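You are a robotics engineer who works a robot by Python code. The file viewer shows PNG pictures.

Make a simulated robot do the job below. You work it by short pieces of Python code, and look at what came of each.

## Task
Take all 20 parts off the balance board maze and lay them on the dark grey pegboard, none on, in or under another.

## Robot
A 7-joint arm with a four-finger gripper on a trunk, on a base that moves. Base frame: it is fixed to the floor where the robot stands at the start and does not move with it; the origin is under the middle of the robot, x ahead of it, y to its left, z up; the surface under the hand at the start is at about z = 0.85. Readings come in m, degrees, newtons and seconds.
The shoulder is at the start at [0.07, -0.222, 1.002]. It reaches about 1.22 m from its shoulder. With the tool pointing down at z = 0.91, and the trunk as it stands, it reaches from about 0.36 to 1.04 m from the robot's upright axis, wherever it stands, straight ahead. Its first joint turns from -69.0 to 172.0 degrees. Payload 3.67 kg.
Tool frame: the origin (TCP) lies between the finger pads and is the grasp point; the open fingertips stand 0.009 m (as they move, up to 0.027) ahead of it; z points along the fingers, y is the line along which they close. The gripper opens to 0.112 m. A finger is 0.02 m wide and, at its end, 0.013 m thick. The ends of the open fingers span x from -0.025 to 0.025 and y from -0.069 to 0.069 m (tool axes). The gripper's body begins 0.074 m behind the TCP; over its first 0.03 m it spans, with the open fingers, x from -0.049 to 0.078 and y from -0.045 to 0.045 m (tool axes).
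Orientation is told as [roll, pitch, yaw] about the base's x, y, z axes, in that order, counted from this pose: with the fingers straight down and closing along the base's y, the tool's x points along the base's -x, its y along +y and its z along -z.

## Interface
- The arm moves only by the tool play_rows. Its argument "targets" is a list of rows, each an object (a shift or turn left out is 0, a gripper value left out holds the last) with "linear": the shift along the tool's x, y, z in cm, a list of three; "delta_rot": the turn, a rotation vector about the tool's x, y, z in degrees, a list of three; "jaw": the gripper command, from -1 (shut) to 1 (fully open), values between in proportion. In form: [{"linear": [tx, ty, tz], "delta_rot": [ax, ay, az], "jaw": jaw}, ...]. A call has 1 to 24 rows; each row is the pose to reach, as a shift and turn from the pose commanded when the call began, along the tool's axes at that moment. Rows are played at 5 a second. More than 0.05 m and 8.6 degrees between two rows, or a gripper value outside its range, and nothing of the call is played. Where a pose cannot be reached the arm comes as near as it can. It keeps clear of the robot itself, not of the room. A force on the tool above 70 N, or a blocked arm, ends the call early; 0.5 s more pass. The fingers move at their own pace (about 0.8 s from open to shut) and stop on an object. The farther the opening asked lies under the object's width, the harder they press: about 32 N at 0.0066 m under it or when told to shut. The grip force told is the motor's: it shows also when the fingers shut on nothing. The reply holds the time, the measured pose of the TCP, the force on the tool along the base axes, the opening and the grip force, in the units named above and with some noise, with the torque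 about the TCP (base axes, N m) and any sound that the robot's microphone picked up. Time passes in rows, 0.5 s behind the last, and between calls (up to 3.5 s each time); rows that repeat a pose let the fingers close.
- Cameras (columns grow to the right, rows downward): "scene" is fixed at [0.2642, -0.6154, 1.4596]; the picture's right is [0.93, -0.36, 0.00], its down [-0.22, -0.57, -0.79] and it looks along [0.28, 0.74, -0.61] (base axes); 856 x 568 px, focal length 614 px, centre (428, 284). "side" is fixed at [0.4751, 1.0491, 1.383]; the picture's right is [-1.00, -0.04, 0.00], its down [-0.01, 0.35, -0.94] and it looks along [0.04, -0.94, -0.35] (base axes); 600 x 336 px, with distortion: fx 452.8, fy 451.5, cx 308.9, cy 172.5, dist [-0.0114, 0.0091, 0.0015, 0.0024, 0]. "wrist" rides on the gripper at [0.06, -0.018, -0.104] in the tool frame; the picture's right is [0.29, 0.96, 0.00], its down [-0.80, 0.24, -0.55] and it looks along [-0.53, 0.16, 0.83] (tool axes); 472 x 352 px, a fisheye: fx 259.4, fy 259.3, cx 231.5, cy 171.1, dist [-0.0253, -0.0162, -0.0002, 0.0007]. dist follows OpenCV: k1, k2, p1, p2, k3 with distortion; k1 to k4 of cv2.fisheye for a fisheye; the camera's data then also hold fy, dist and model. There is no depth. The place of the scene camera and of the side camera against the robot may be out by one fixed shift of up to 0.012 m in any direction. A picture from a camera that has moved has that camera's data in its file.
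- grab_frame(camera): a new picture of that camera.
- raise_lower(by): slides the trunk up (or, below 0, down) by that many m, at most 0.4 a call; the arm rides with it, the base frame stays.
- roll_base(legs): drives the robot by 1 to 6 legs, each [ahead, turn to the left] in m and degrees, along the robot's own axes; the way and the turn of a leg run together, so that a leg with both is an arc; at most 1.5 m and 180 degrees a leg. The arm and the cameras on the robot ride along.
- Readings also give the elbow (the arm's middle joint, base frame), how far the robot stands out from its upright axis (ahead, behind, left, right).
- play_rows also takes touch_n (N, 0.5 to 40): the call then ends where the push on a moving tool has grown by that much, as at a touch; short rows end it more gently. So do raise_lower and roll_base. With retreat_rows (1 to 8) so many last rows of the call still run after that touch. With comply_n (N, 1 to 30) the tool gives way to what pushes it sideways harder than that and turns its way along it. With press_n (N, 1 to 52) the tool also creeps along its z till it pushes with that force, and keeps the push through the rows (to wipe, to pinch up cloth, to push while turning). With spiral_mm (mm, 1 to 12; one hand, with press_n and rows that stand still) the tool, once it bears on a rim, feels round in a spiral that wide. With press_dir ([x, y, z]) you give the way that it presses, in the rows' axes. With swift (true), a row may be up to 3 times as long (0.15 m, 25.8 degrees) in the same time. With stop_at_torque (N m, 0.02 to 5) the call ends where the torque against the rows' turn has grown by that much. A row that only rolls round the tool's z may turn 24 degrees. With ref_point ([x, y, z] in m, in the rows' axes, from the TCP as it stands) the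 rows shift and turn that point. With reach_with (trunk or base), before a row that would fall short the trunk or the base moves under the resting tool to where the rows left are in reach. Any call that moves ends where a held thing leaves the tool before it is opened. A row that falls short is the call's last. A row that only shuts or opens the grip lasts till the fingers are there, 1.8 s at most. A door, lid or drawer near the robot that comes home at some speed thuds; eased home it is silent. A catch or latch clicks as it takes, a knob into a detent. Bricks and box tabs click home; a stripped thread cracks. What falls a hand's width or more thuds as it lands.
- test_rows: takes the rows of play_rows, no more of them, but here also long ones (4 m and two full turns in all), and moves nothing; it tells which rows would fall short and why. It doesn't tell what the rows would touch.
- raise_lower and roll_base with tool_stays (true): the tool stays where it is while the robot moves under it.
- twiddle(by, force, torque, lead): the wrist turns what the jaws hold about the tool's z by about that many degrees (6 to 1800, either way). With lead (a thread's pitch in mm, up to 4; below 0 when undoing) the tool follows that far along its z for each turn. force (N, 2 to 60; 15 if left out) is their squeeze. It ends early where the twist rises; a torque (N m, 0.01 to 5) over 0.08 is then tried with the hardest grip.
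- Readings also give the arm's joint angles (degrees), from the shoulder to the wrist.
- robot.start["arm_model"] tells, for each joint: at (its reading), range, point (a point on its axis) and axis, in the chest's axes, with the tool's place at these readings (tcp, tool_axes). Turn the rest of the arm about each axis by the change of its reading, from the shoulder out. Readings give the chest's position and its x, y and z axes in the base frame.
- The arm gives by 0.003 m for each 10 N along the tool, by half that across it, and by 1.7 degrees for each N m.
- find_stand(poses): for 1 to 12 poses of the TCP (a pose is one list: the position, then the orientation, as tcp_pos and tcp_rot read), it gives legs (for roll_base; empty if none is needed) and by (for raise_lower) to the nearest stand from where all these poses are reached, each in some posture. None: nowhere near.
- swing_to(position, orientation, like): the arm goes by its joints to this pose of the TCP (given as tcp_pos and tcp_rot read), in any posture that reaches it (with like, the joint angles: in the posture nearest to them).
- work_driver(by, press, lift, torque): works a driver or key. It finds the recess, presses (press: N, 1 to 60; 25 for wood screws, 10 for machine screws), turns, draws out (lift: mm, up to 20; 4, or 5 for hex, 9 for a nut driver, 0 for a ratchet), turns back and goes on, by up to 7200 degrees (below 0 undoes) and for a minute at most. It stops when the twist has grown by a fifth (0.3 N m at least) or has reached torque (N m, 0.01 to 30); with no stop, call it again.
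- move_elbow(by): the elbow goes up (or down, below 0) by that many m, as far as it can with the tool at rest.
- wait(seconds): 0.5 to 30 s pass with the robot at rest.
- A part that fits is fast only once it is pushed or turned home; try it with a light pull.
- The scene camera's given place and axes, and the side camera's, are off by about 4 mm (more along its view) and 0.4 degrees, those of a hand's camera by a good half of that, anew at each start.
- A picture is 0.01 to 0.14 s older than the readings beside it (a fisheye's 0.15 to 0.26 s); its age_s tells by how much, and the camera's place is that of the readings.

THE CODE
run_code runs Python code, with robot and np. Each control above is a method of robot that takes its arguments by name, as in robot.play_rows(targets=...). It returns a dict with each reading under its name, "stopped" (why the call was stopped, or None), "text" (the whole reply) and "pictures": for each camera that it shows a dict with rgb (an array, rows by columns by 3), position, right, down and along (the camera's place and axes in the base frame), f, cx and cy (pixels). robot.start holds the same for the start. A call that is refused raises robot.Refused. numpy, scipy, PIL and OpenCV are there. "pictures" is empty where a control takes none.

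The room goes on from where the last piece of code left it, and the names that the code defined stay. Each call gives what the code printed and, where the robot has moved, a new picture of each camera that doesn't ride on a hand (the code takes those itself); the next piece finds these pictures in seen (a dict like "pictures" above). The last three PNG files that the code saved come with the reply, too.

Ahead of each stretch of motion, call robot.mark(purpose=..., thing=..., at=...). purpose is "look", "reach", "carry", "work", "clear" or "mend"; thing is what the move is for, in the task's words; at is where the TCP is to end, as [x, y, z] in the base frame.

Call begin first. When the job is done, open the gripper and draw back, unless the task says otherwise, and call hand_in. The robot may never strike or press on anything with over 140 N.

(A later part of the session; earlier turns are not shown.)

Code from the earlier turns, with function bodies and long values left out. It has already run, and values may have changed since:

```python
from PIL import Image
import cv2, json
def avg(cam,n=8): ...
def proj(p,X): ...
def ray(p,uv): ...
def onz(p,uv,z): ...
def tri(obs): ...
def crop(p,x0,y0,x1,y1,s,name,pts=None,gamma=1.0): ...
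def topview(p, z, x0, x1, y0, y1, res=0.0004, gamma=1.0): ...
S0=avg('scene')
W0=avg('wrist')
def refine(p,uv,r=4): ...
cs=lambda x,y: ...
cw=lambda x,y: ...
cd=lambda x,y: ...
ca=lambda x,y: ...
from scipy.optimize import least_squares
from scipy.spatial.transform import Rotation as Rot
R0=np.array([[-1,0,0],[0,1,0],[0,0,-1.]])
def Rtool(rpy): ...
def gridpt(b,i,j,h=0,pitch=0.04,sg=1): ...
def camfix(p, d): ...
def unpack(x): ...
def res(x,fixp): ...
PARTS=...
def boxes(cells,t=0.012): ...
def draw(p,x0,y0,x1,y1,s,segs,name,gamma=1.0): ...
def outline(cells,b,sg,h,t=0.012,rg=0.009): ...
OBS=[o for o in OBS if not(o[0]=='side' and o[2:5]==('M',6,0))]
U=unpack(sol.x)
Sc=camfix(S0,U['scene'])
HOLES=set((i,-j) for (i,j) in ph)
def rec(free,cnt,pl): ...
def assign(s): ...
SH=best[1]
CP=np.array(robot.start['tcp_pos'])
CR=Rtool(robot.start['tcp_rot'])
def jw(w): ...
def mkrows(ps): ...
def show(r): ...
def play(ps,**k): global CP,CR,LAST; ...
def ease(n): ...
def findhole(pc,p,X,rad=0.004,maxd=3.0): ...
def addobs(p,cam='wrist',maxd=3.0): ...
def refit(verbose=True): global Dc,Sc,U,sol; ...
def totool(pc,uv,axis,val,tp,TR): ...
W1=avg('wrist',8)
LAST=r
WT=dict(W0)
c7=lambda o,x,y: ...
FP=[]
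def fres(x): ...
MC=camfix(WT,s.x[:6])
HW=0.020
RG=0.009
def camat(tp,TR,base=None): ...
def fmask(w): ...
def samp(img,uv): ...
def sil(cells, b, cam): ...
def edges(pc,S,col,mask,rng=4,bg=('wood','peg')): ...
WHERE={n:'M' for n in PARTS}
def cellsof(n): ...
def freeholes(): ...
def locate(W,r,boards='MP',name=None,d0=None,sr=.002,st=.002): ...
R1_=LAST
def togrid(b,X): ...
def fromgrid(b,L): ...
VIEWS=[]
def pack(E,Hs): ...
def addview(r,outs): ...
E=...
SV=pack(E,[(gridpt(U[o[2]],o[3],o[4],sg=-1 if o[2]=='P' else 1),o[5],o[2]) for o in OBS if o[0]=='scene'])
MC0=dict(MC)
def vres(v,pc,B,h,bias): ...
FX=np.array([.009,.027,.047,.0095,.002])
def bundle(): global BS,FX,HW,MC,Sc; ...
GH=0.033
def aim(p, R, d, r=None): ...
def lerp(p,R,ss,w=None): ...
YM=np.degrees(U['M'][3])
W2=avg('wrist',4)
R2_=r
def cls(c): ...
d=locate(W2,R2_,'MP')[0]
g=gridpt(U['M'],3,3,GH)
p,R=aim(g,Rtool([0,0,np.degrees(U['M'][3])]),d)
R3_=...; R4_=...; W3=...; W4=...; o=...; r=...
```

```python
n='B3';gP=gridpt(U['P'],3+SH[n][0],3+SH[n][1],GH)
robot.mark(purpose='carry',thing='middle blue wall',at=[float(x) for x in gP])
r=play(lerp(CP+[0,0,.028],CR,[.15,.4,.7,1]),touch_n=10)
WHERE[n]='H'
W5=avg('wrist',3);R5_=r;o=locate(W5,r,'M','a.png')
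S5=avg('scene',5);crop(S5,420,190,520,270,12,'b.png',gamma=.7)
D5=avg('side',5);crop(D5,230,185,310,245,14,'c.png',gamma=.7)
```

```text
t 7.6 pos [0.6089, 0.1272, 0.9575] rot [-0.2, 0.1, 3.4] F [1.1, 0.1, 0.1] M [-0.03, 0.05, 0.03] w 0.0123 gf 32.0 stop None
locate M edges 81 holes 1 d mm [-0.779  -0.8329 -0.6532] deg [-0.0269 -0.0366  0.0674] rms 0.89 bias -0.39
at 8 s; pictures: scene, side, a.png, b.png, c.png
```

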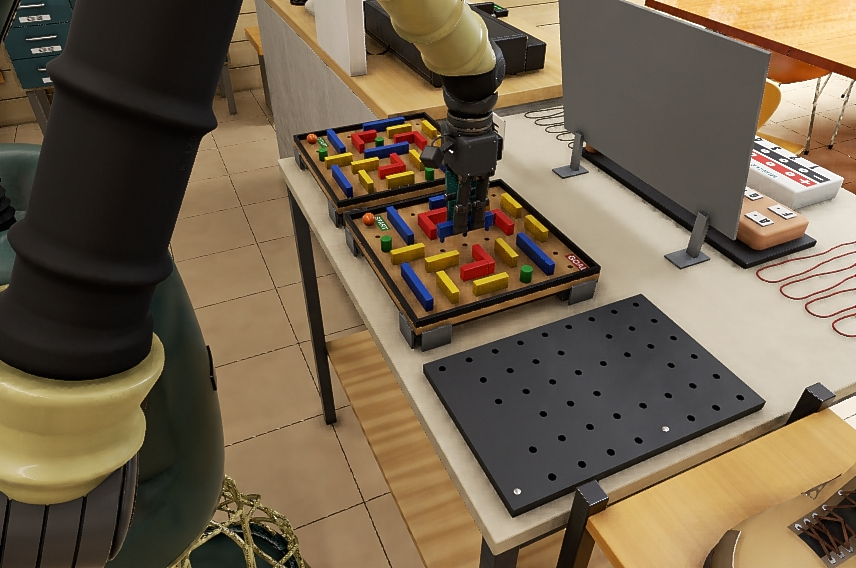

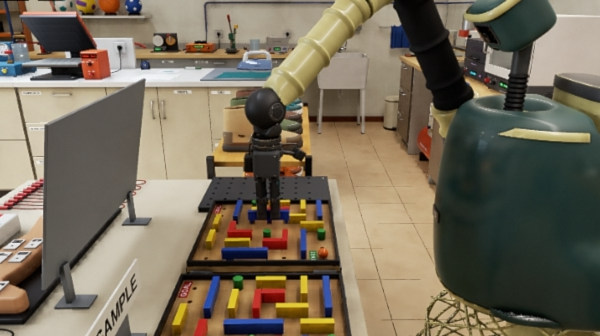

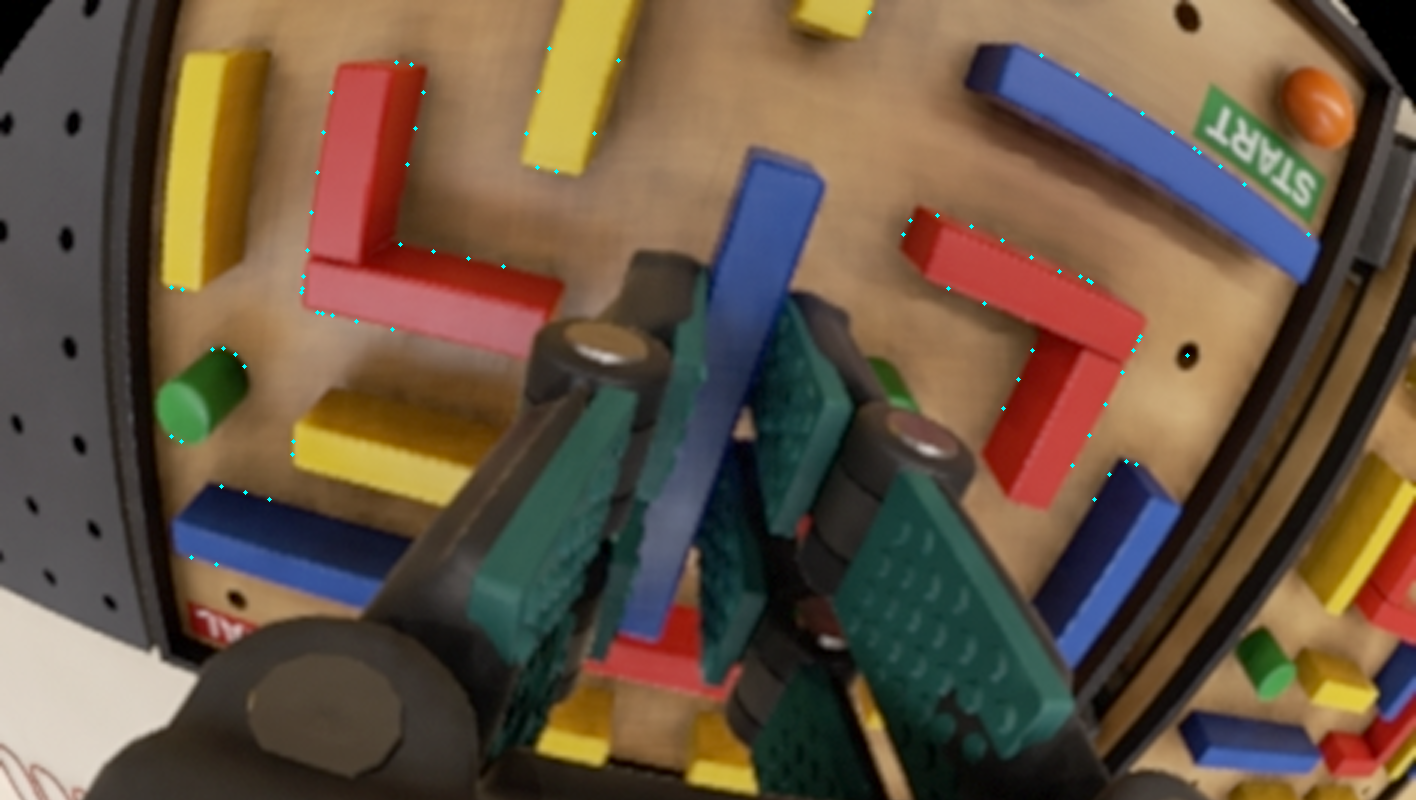

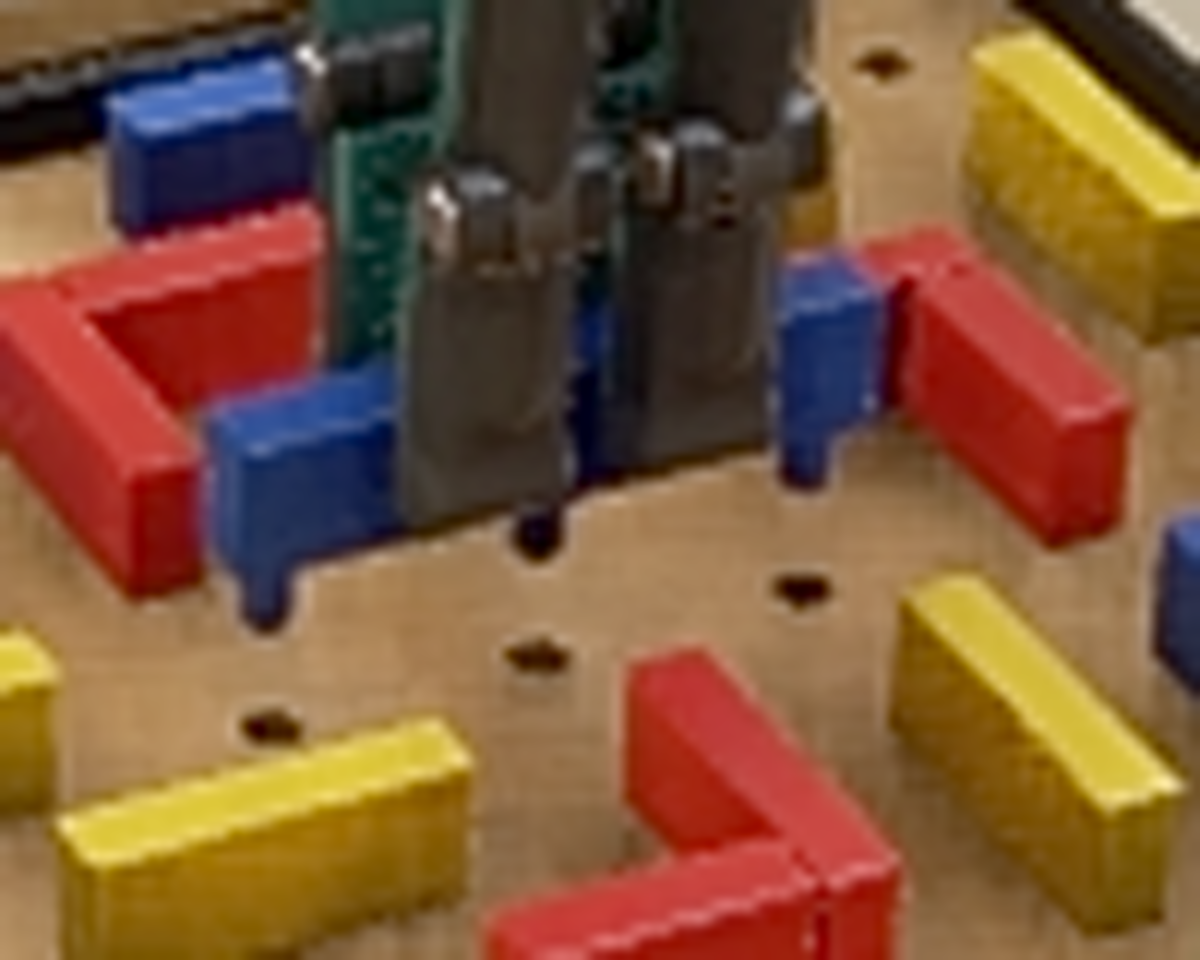

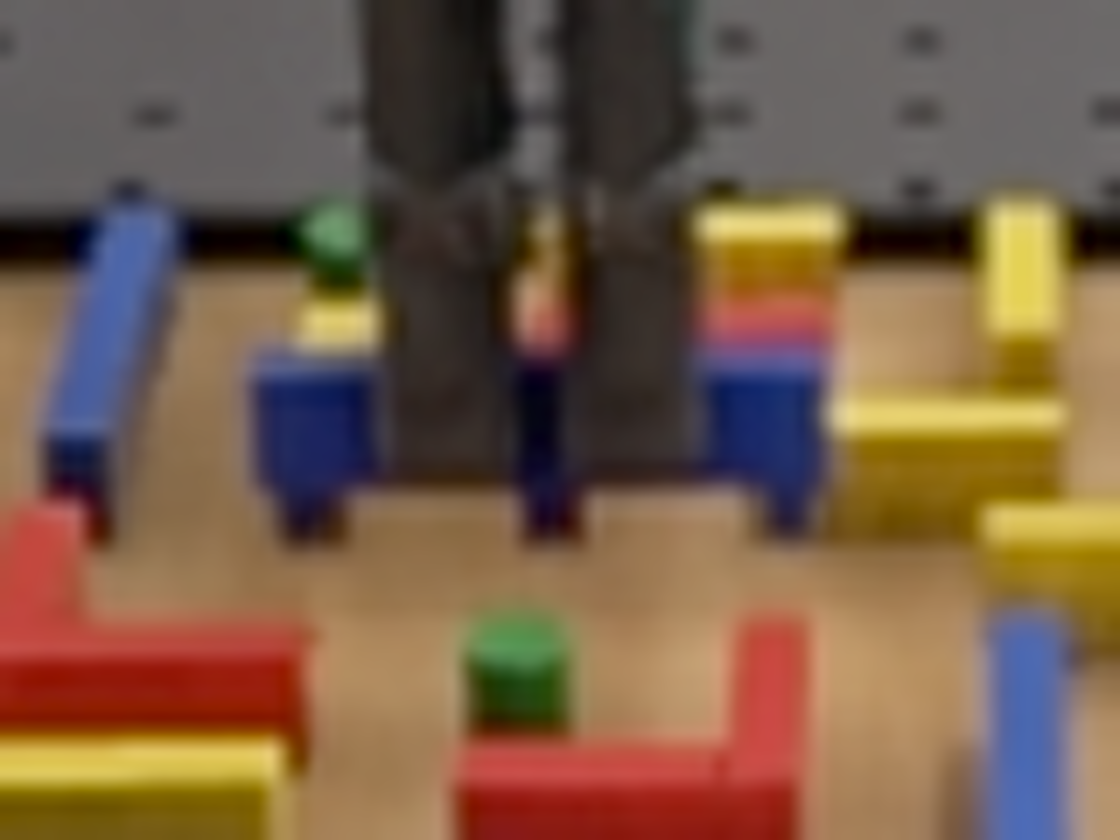

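```python
def arc(p0,p1,zt,r0=.03,r1=.04,vmax=.044,acc=.014,R1=None,w=None,v0=.004):
    p0=np.array(p0,float);p1=np.array(p1,float);a=np.r_[p0[:2],zt];b=np.r_[p1[:2],zt];L=np.linalg.norm(b-a);u=(b-a)/max(L,1e-9)
    r0=min(r0,zt-p0[2]);r1=min(r1,zt-p1[2]);l0=min(.05,L/2);l1=min(.05,L/2);t=np.linspace(0,1,60)[:,None];Z=np.array([0,0,1.])
    bez=lambda A,B,C:(1-t)**2*A+2*t*(1-t)*B+t*t*C;lin=lambda A,B:A+(B-A)*t
    P=np.concatenate([lin(p0,a-r0*Z),bez(a-r0*Z,a,a+l0*u),lin(a+l0*u,b-l1*u),bez(b-l1*u,b,b-r1*Z),lin(b-r1*Z,p1)])
    S=np.r_[0,np.cumsum(np.linalg.norm(np.diff(P,axis=0),axis=1))];s_=np.linspace(0,S[-1],800);P=np.stack([np.interp(s_,S,P[:,k]) for k in range(3)],1)
    lat=np.clip((P-a)@u/max(L,1e-9),0,1);rv=Rot.from_matrix((CR if R1 is None else R1)@CR.T).as_rotvec();ang=np.degrees(np.linalg.norm(rv))
    v=np.minimum(vmax,np.minimum(np.sqrt(v0**2+2*acc*s_),np.sqrt(.003**2+2*acc*.75*(S[-1]-s_))))
    if ang>1: v=np.minimum(v,8.0/np.maximum(ang*np.gradient(lat,s_),1e-6))
    T=np.r_[0,np.cumsum(np.diff(s_)/((v[1:]+v[:-1])/2))];N=int(np.ceil(T[-1]));tt=np.arange(1,N+1)*T[-1]/N;out=[]
    for x in tt:
        f=np.interp(x,T,lat);out.append((np.array([np.interp(x,T,P[:,k]) for k in range(3)]),Rot.from_rotvec(rv*f).as_matrix()@CR,w(f) if callable(w) else w))
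    return out
def inhand(W,n,b0,cells,name=None):
    # b0: pose (x,y,z,yaw) of the part's grid in a frame with the tool upright at the origin
    pc=camat(np.zeros(3),R0,W);b=np.array(b0,float);mask=np.zeros((352,472),np.uint8)
    for rng in(5,2):
        S=[]
        if len(cells)==1:
            c=gridpt(b,*cells[0],HW)
            for a in np.linspace(0,2*np.pi,24,endpoint=False):
                nn=np.array([np.cos(a),np.sin(a),0]);X=c+RG*nn
                S.append((X-[0,0,HW] if nn@(pc['position']-c)>0 else X,np.array([-nn[1],nn[0],0]),nn))
        for lo,hi in boxes(cells):
            C=[gridpt(b,i,j,0) for i,j in[(lo[0],lo[1]),(hi[0],lo[1]),(hi[0],hi[1]),(lo[0],hi[1])]]
            for A,B in zip(C,C[1:]+C[:1]):
                L=np.linalg.norm(B-A);t=(B-A)/L;nn=np.array([t[1],-t[0],0]);h=0 if nn@(pc['position']-A)>0 else HW
                for f in(np.linspace(.05,.95,12) if L>.02 else(.25,.42,.58,.75)):
                    X=A+(B-A)*f+[0,0,h]
                    if h==0 and abs(X[0])<.028 and abs(X[1])<.02: continue
                    S.append((X,t,nn))
        E=edges(pc,S,n[0],mask,rng,bg=('wood','peg','?','R','Y','G','B'));
        if len(E)<4: print('inhand: too few edges');return np.array(b0,float)
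        L=togrid(b,[e[0] for e in E]);uv=np.array([e[1] for e in E]);N=np.array([e[2] for e in E])
        f=lambda x:np.r_[(((proj(pc,fromgrid(x[:4],L))-uv)*N).sum(1)+x[4])/.6,(x[:4]-b0)/[.002,.001,.0007,.005],(x[4]+.4)/.4]
        s_=least_squares(f,np.r_[b,-.4],x_scale=[.001]*4+[1],loss='soft_l1');b=s_.x[:4]
    print('inhand',len(E),'b',b*[1e3,1e3,1e3,57.3],'prior',np.array(b0)*[1e3,1e3,1e3,57.3],'rms %.2f bias %.2f'%(np.sqrt(np.mean(s_.fun**2)),s_.x[4]))
    if name:
        segs=outline(cells,b,1,HW)+outline(cells,b,1,0);draw(pc,150,20,350,240,5,segs,name,.7)
        im=np.array(Image.open(name))
        for q in uv: cv2.circle(im,tuple(((q-[150,20]+.5)*5).astype(int).tolist()),3,(255,255,255),-1)
        Image.fromarray(im).save(name)
    return b
tp=CP-np.array(r['tcp_pos'])
ps=arc(CP,gP+[0,0,.016]+[.0005,-.001,0],U['M'][2]+GH+.052,R1=CR);print(len(ps))
r=play(ps);W6=avg('wrist',4);R6_=r
o6=locate(W6,r,'P','a.png')
b=inhand(W6,'B3',[0,0,-GH-.0002,0],[(-1,0),(0,0),(1,0)],'b.png')
b5=inhand(W5,'B3',[0,0,-GH-.0002,0],[(-1,0),(0,0),(1,0)])
S6=avg('scene',5);u,v=proj(Sc,gP)[0].astype(int);crop(S6,u-60,v-40,u+60,v+50,10,'c.png',gamma=.6)
```

```text
14
t 10.7 pos [0.5753, -0.2825, 0.9181] rot [-0.1, 0.0, 3.4] F [0.0, -0.3, -0.5] M [-0.03, -0.01, -0.01] w 0.0123 gf 31.5 stop None
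locate P edges 0 holes 9 d mm [-1.7364 -1.7461  2.5464] deg [ 0.0249 -0.0076 -0.0677] rms 0.17 bias 0.00
inhand 38 b [  0.1475  -0.4582 -31.0423  -0.0815] prior [  0.    0.  -33.2   0. ] rms 1.60 bias -1.36
inhand 35 b [ -0.1115  -0.3541 -31.9103  -0.0725] prior [  0.    0.  -33.2   0. ] rms 1.37 bias -1.59
at 11 s; pictures: scene, side, a.png, b.png, c.png
```

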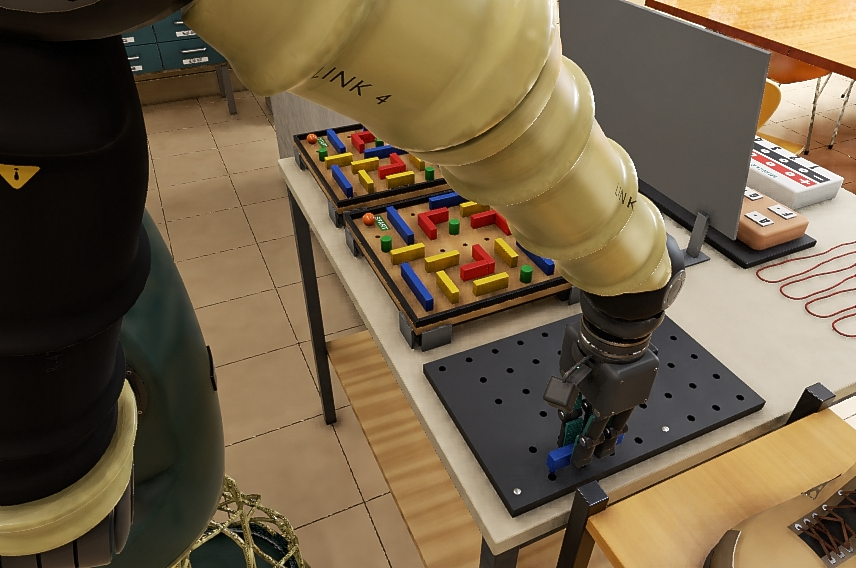

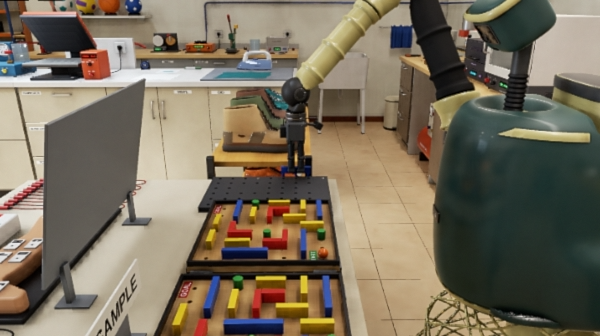

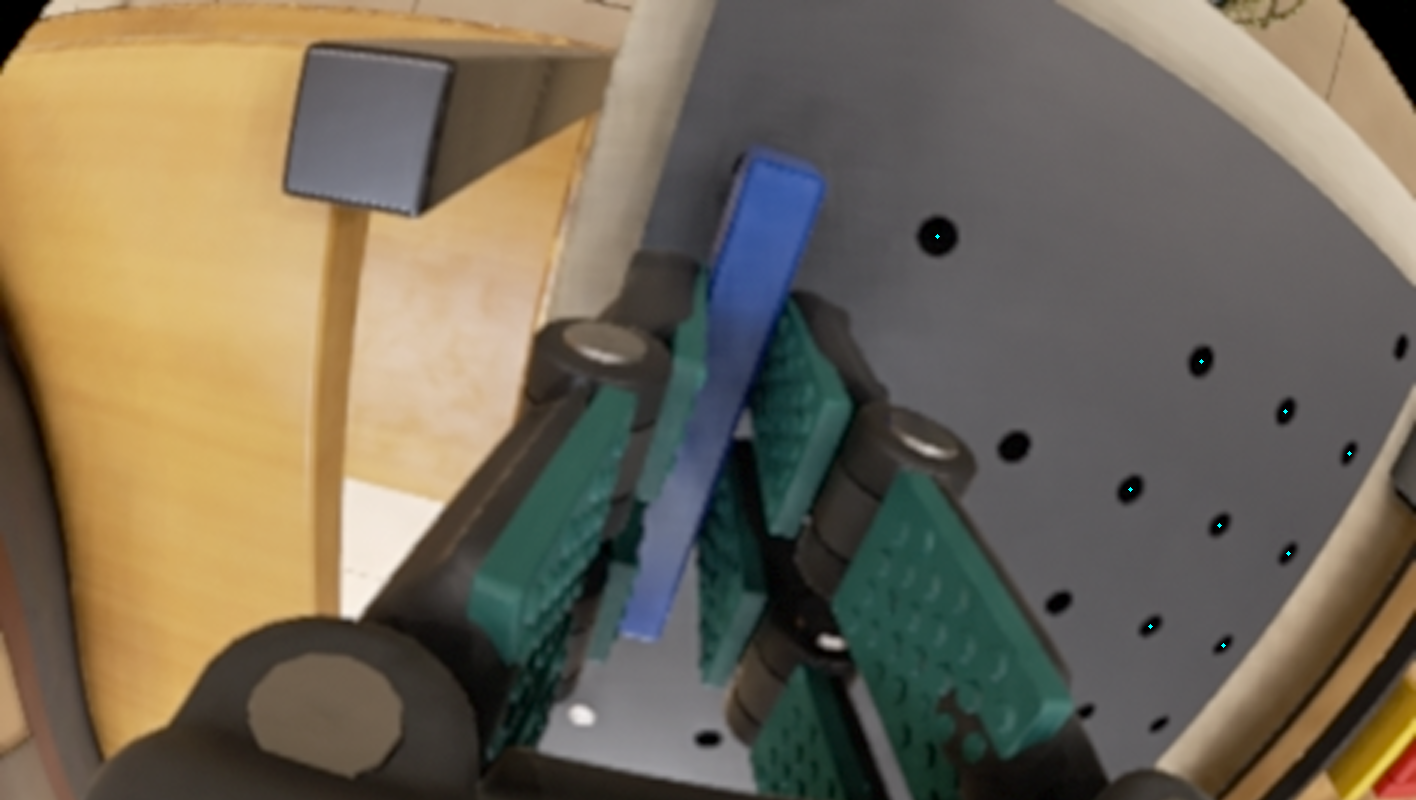

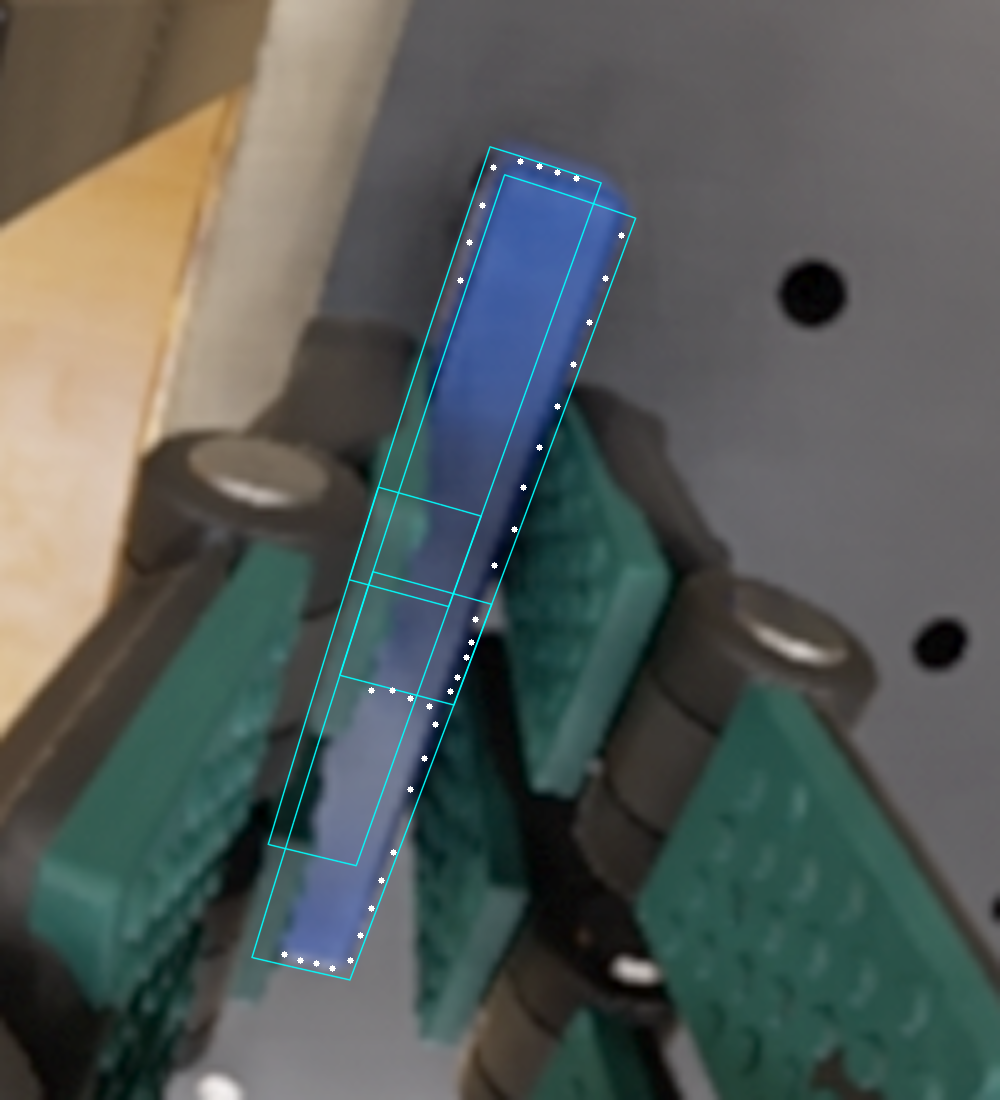

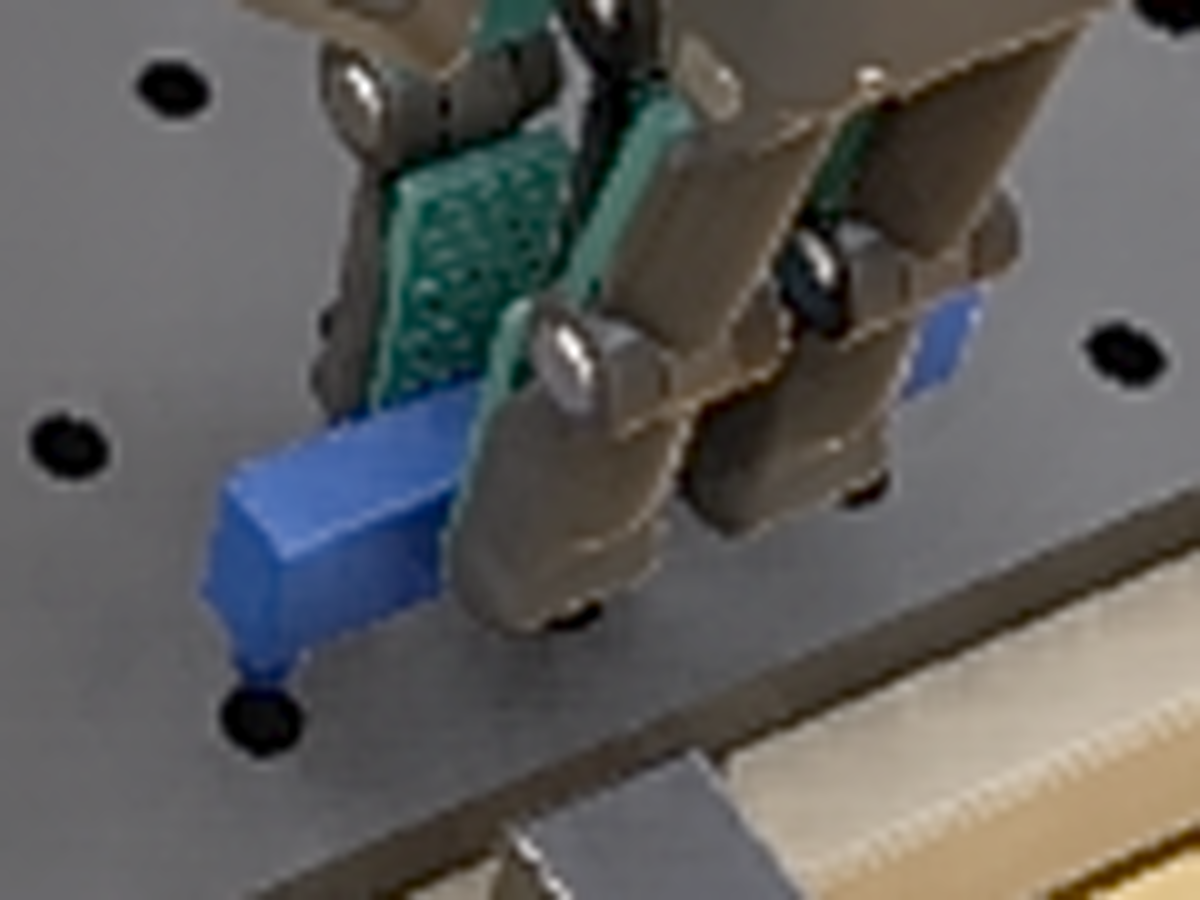

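```python
for W,r in((W0,robot.start),(W1,R1_),(W2,R2_),(W3,R3_),(W4,R4_),(W5,R5_),(W6,R6_)):
    print((W['position']-camat(np.array(r['tcp_pos']),Rtool(r['tcp_rot']))['position'])*1e3)
cells=[(-1,0),(0,0),(1,0)]
def ol(b,cells):
    lo=np.min(cells,0)-.15;hi=np.max(cells,0)+.15
    return [[gridpt(b,i,j,h) for i,j in[(lo[0],lo[1]),(hi[0],lo[1]),(hi[0],hi[1]),(lo[0],hi[1]),(lo[0],lo[1])]] for h in(0,HW)]
ims=[]
for W in(W4,W6):
    pc=camat(np.zeros(3),R0,W)
    draw(pc,225,35,295,105,8,ol([0,0,-.0328,0],cells),'t.png',.7);a=np.array(Image.open('t.png'))
    draw(pc,185,160,255,230,8,ol([0,0,-.0328,0],cells),'t.png',.7);ims.append(np.concatenate([a,np.array(Image.open('t.png'))],0))
Image.fromarray(np.concatenate(ims,1)).save('a.png')
d=o6[0];tp=np.array(R6_['tcp_pos'])+d[:3];TR=Rot.from_rotvec(d[3:]).as_matrix()@Rtool(R6_['tcp_rot']);print((tp-gP)*1e3)
segs=[[gridpt(U['P'],*c)+.004*np.array([np.cos(a),np.sin(a),0]) for a in np.linspace(0,2*np.pi,13)] for c in HOLES]
draw(camat(tp,TR,W6),180,20,472,270,4,segs,'b.png',.7)
bb=np.r_[tp+TR@[0,0,.0328],U['P'][3]]
segs+=ol(bb,cells)+[[gridpt(bb,*c,-.01)+.0035*np.array([np.cos(a),np.sin(a),0]) for a in np.linspace(0,2*np.pi,13)] for c in cells]
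draw(camfix(S6,U['scene']),u-45,v-10,u+50,v+50,14,segs,'c.png',.6)
```

```text
[-3.009  -1.0978 -0.5645]
[-2.7491  0.1718  0.4344]
[-2.0169 -0.6714 -1.0311]
[-4.8755  1.9608 -0.4278]
[-3.8862 -0.1591  0.9037]
[-3.9558  0.4501  0.2708]
[-4.1862 -0.0591 -0.4963]
[ 0.0146  0.8092 19.2114]
at 11 s; pictures: a.png, b.png, c.png
```

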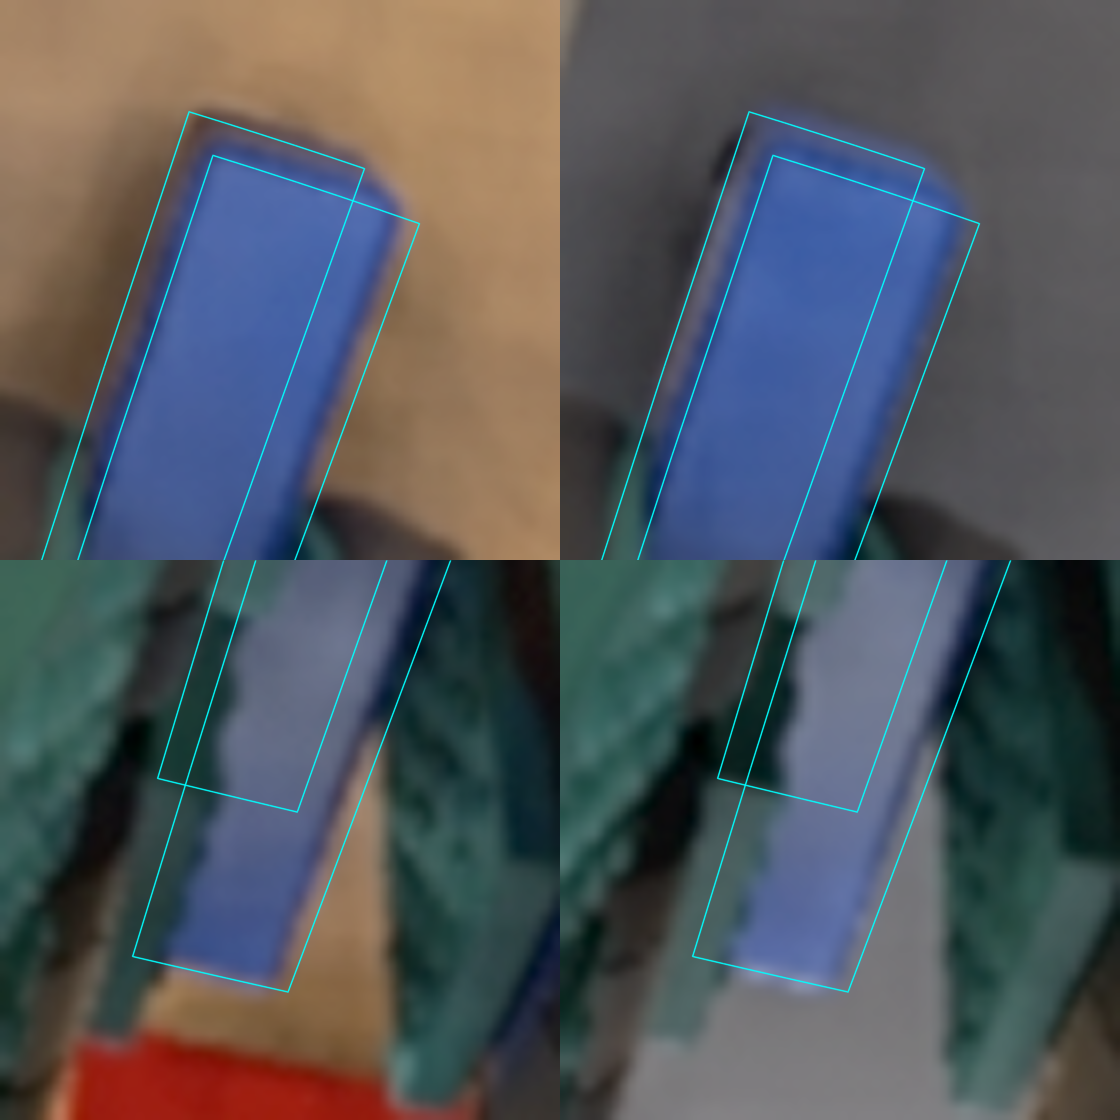

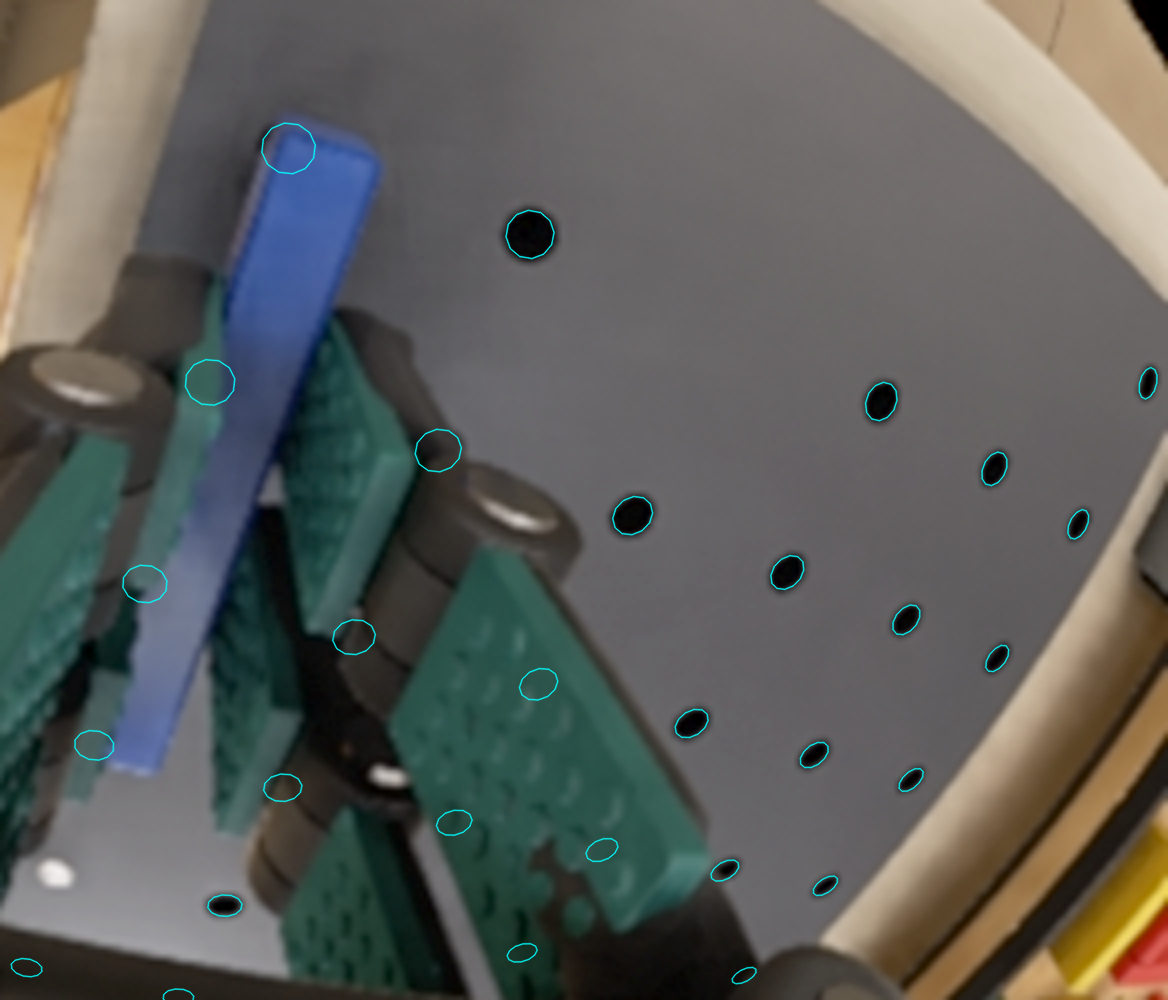

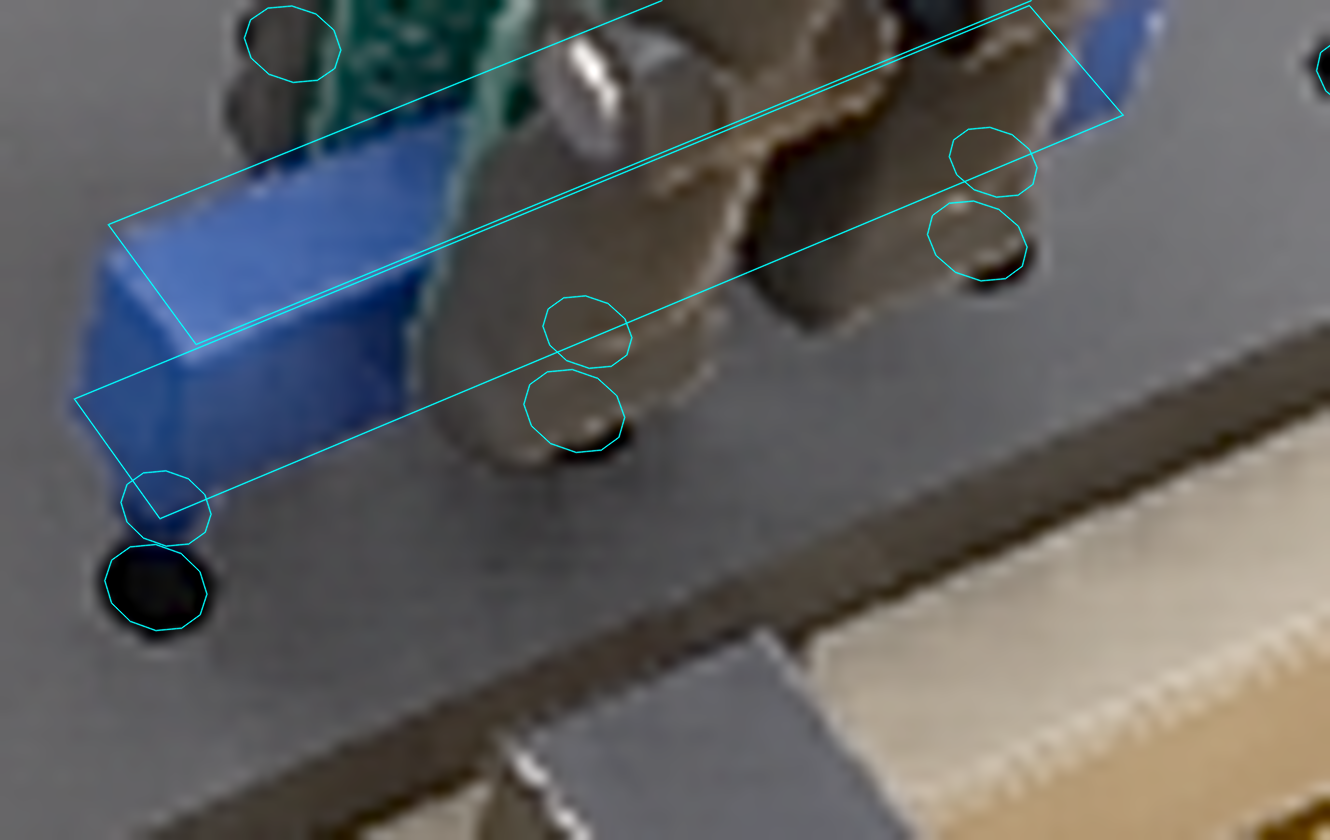

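```python
RP=Rtool([0,0,np.degrees(U['P'][3])])
p,R=aim(gP+[.0007,.0003,-.0008-.0005],RP,o6[0])
p0=CP.copy();ps=lerp(p,R,[.2,.4,.6,.8,1]);ps=[(np.r_[p0[:2]+(p-p0)[:2]*min(1,(k+1)/2),q[2]],R,w) for k,(q,_,w) in enumerate(ps)]
r=play(ps,touch_n=6);W7=avg('wrist',3);R7_=r;o7=locate(W7,r,'P','a.png');print((np.array(r['tcp_pos'])+o7[0][:3]-gP)*1e3)
S7=avg('scene',4);crop(S7,u-60,v-40,u+60,v+50,10,'c.png',gamma=.6)
```

```text
time_s: 12.4
tcp_pos: [0.5748, -0.2845, 0.9008]
tcp_rot: [0.0, 0.0, 3.4]
contact_force: [1.1, 2.6, 0.8]
moment: [0.04, 0.01, 0.04]
grip_width: 0.0121
grasp_force: 31.5
joint angles: [162.8, 20.9, 4.5, 125.7, -32.6, -42.4, 20.0]
elbow: [0.245, -0.4061, 1.456]
joints allow a turn about the tool's z of: [160.0, -220.0]
trunk travel left (down, up): [-0.449, 0.391]
robot x, y, heading: [0.0012, -0.0007, -0.0]
stands out: [0.642, 0.28, 0.3, 0.486]
chest position: [0.0003, -0.0005, 1.0021]
chest axes: [[1.0, 0.0, -0.0001], [0.0, 1.0, 0.0002], [0.0001, -0.0002, 1.0]]
stopped in row 5: the force on the tool changed by as much as was asked; the commanded pose now lies on the row's line, as far along as the tool got
t 12.4 pos [0.5748, -0.2845, 0.9008] rot [0.0, 0.0, 3.4] F [1.1, 2.6, 0.8] M [0.04, 0.01, 0.04] w 0.0121 gf 31.5 stop stopped in row 5: the force on the tool changed by as much as was asked; the commanded pose now lies on the row's line, as far along as the tool got
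locate P edges 0 holes 8 d mm [-0.5313 -1.3331  0.5013] deg [ 0.014  -0.0151 -0.0392] rms 0.13 bias 0.00
[ 0.7197 -0.7777 -0.1338]
at 12 s; pictures: scene, side, a.png, c.png
```

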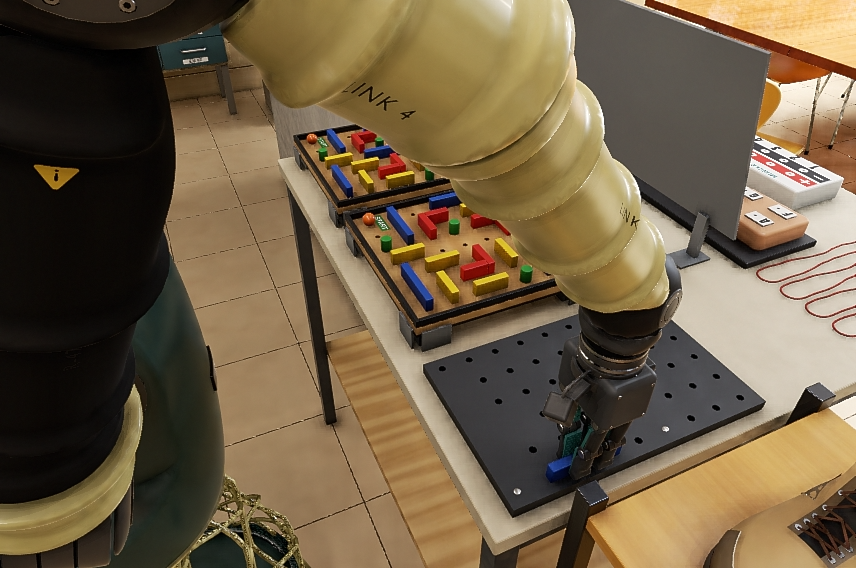

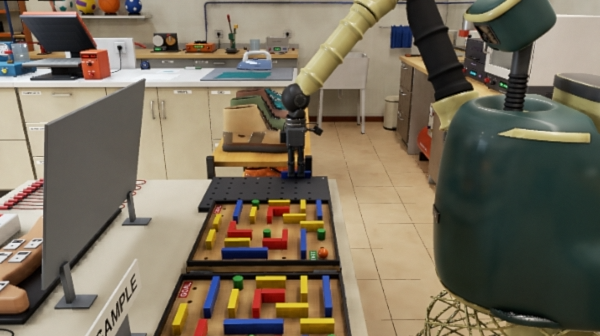

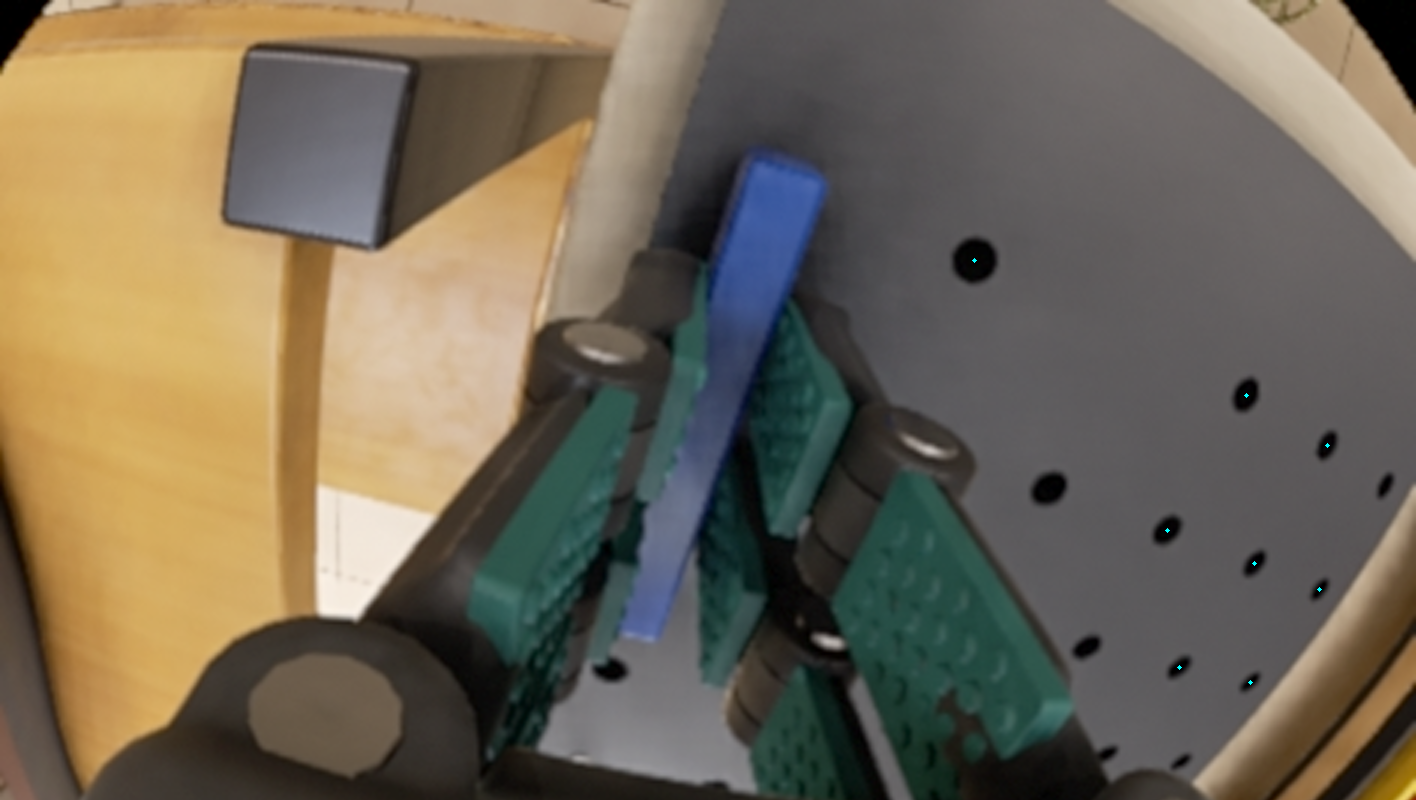

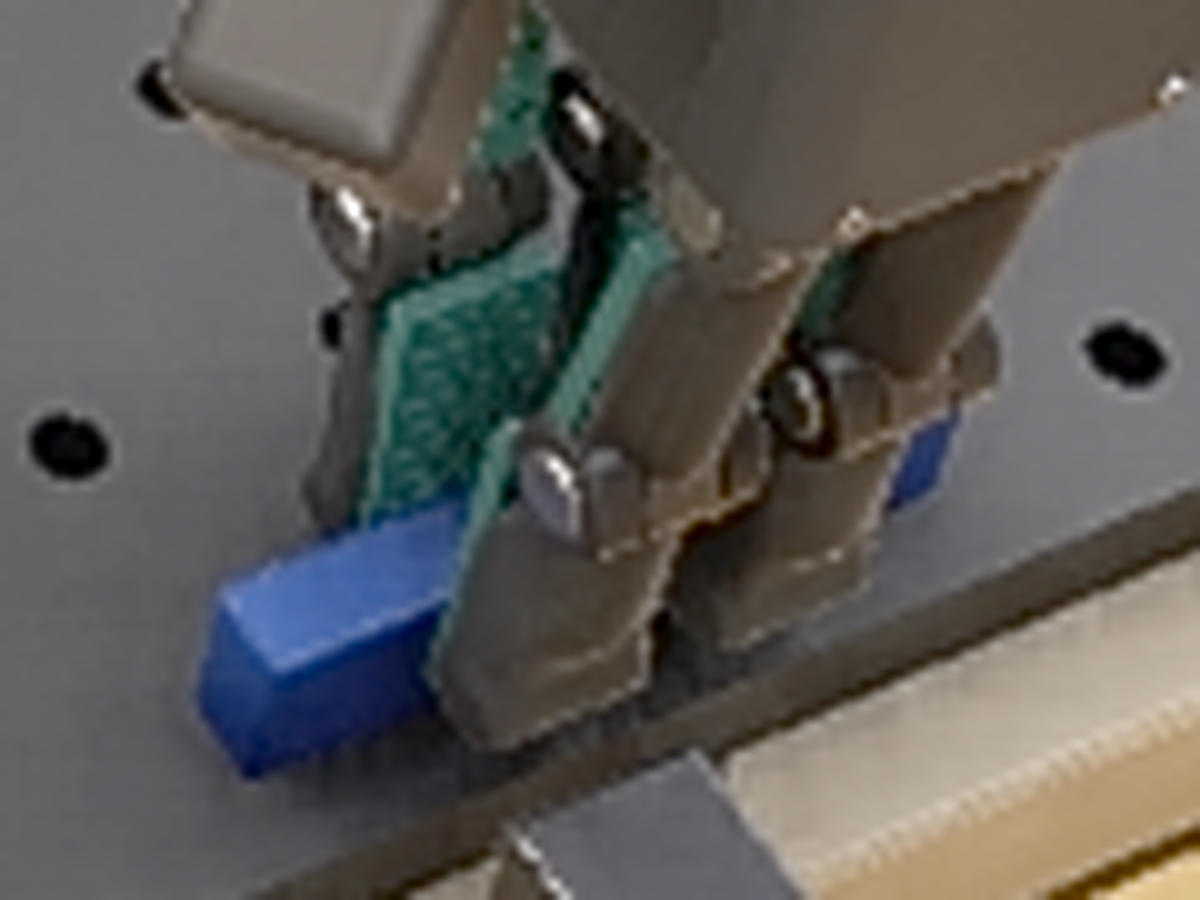

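```python
CR=R;CP=np.r_[p[:2],p[2]+.001];WHERE['B3']='P'
print(Rot.from_matrix(CR@R0.T).as_euler('xyz',degrees=True))
def play(ps,quiet=True,**k):
    global CP,CR,LAST
    r=robot.play_rows(targets=mkrows(ps),**k);LAST=r
    CP=np.array(ps[-1][0],float);CR=ps[-1][1]
    if r['stopped']: print('STOP:',r['stopped'][:70])
    ex=[l for l in r['text'].split('\n') if not any(l.startswith(k_) for k_ in('time_s','tcp_','contact','mean','moment','grip_w','grasp_f','joint','elbow','trunk','robot x','stands','chest','stopped in'))]
    print('t',r['time_s'],r['tcp_pos'],r['tcp_rot'],'F',r['contact_force'],'w',r['grip_width'],'gf',r['grasp_force'],*ex)
    return r
_fm=fmask
def locate(W,r,boards,name=None):
    tp=np.array(r['tcp_pos']);TR=Rtool(r['tcp_rot']);mask=fmask(r['grip_width']);hm=cv2.erode(mask,np.ones((15,15),np.uint8));d=np.zeros(6)
    pose=lambda d:(tp+d[:3],Rot.from_rotvec(d[3:6]).as_matrix()@TR)
    for rng,md in((6,8),(3,3),(2,1.5)):
        pc=camat(*pose(d),W);E=[];Hs=[]
        for n in PARTS:
            if n!='ball' and WHERE[n] in boards: E+=[(*e,WHERE[n],n) for e in edges(pc,sil(cellsof(n),U[WHERE[n]],pc['position']),n[0],mask,rng)]
        for b,c in freeholes():
            if b not in boards: continue
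            X=gridpt(U[b],*c);q=findhole(pc,W,X,maxd=md)
            if q is not None and not hm[int(q[1]),int(q[0])]: Hs.append((X,q,b,c))
        def f(x):
            pc=camat(*pose(x));r_=[x[:3]/.0025,x[3:6]/.003,(x[6:7]+.4)/.5]
            if E: r_.append((((proj(pc,[e[0] for e in E])-[e[1] for e in E])*[e[2] for e in E]).sum(1)+x[6])/1.5)
            if Hs: r_.append(((proj(pc,[h[0] for h in Hs])-[h[1] for h in Hs])/.25).ravel())
            return np.concatenate(r_)
        s_=least_squares(f,np.r_[d,0],x_scale=[.001]*6+[1],loss='soft_l1');d=s_.x[:6]
    sd=np.sqrt(np.diag(np.linalg.inv(s_.jac.T@s_.jac)))[:3]
    print('  loc',boards,'e',len(E),'h',len(Hs),'d',np.round(d[:3]*1e3,1),np.round(np.degrees(d[3:]),2),'sd',np.round(sd*1e3,1),'rms %.2f'%np.sqrt(np.mean(s_.fun[7:]**2)))
    return (*pose(d),E,Hs)
YAW={n:0 for n in PARTS}
for n in('B1','B2','B5','Y1','Y3','Y6','Y7'): YAW[n]=90
GC={n:np.mean(c,0) for n,c in PARTS.items()};GC['R1']=np.array([3-.875,1]);GC['R2']=np.array([5-.875,4]);GC['R3']=np.array([2+.875,5])
NAME=lambda n:{'B':'blue wall','Y':'yellow wall','R':'red corner wall','G':'green post','b':'orange ball'}[n[0]]+' of the maze'
def gpos(n,b,h=None): return gridpt(U[b],*(GC[n]+(np.array(SH[n]) if b=='P' else 0)),GH if h is None else h)
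def grot(n,b): return Rtool([0,0,np.degrees(U[b][3])+YAW[n]])
fl=lambda p:[round(float(x),4) for x in p]
OFF={'M':np.array([0,.0005,.0005]),'P':np.array([-.0005,.001,.003])}  # seen minus commanded
def look(b,upd=.5):
    global W,TP,TRs,LE,LH
    W=avg('wrist',3);TP,TRs,LE,LH=locate(W,LAST,b)
    if upd: OFF[b]+=upd*(TP-CP-OFF[b])
def over(n,b,name,ih=None,box=(130,0,370,230),s=3):
    pc=camat(TP,TRs,W);segs=[[gridpt(U[b],*c)+.004*np.array([np.cos(a),np.sin(a),0]) for a in np.linspace(0,2*np.pi,13)] for bb,c in freeholes() if bb==b and np.linalg.norm(gridpt(U[b],*c)-TP)<.2 and not fmask(LAST['grip_width'])[tuple(np.clip(proj(pc,gridpt(U[b],*c))[0][::-1],0,[351,471]).astype(int))]]
    if n!='ball':
        cells=np.array(PARTS[n])-GC[n]
        if ih is None: bb=np.r_[gpos(n,b,0),U[b][3]]
        else: bb=np.r_[TP+TRs@ih,np.radians(Rot.from_matrix(TRs@R0.T).as_euler('xyz',degrees=True)[2]-YAW[n])]
        segs+=outline(list(cells),bb,1,HW)
    draw(pc,*box,s,segs,name,.7)
def release(n,w=.021):
    robot.mark(purpose='clear',thing=NAME(n),at=fl(CP+OFF['P']));play([(CP,CR,w)]);WHERE[n]='P'
def reach(n,up=0,w=None,h=None):
    g=gpos(n,'M',h);robot.mark(purpose='reach',thing=NAME(n),at=fl(g))
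    ps=arc(CP,g+[0,0,up]-OFF['M'],U['M'][2]+GH+.05,r0=.04,r1=.022,R1=grot(n,'M'),w=w);play(ps)
    look('M');print('  at',np.round(TRs.T@(TP-g)*1e3,1),'yaw err',np.round(np.degrees(Rot.from_matrix(TRs@grot(n,'M').T).as_rotvec()),2))
release('B3');reach('Y2');over('Y2','M','a.png')
```

```text
[-0.0446 -0.1327  3.3994]
t 13.1 [0.5741, -0.2875, 0.9001] [0.0, 0.0, 3.4] F [0.9, -0.4, 0.0] w 0.0207 gf 0.1
t 16.1 [0.5946, 0.004, 0.9322] [0.0, 0.0, 3.4] F [0.0, 0.1, -0.1] w 0.0207 gf 0.1
  loc M e 75 h 2 d [ 0.7 -0.1  1.7] [-0.09  0.03  0.09] sd [0.3 0.5 0.6] rms 0.44
  at [ 1.6 -2.5 -4.2] yaw err [-0.09  0.03  0.09]
at 16 s; pictures: scene, side, a.png
```

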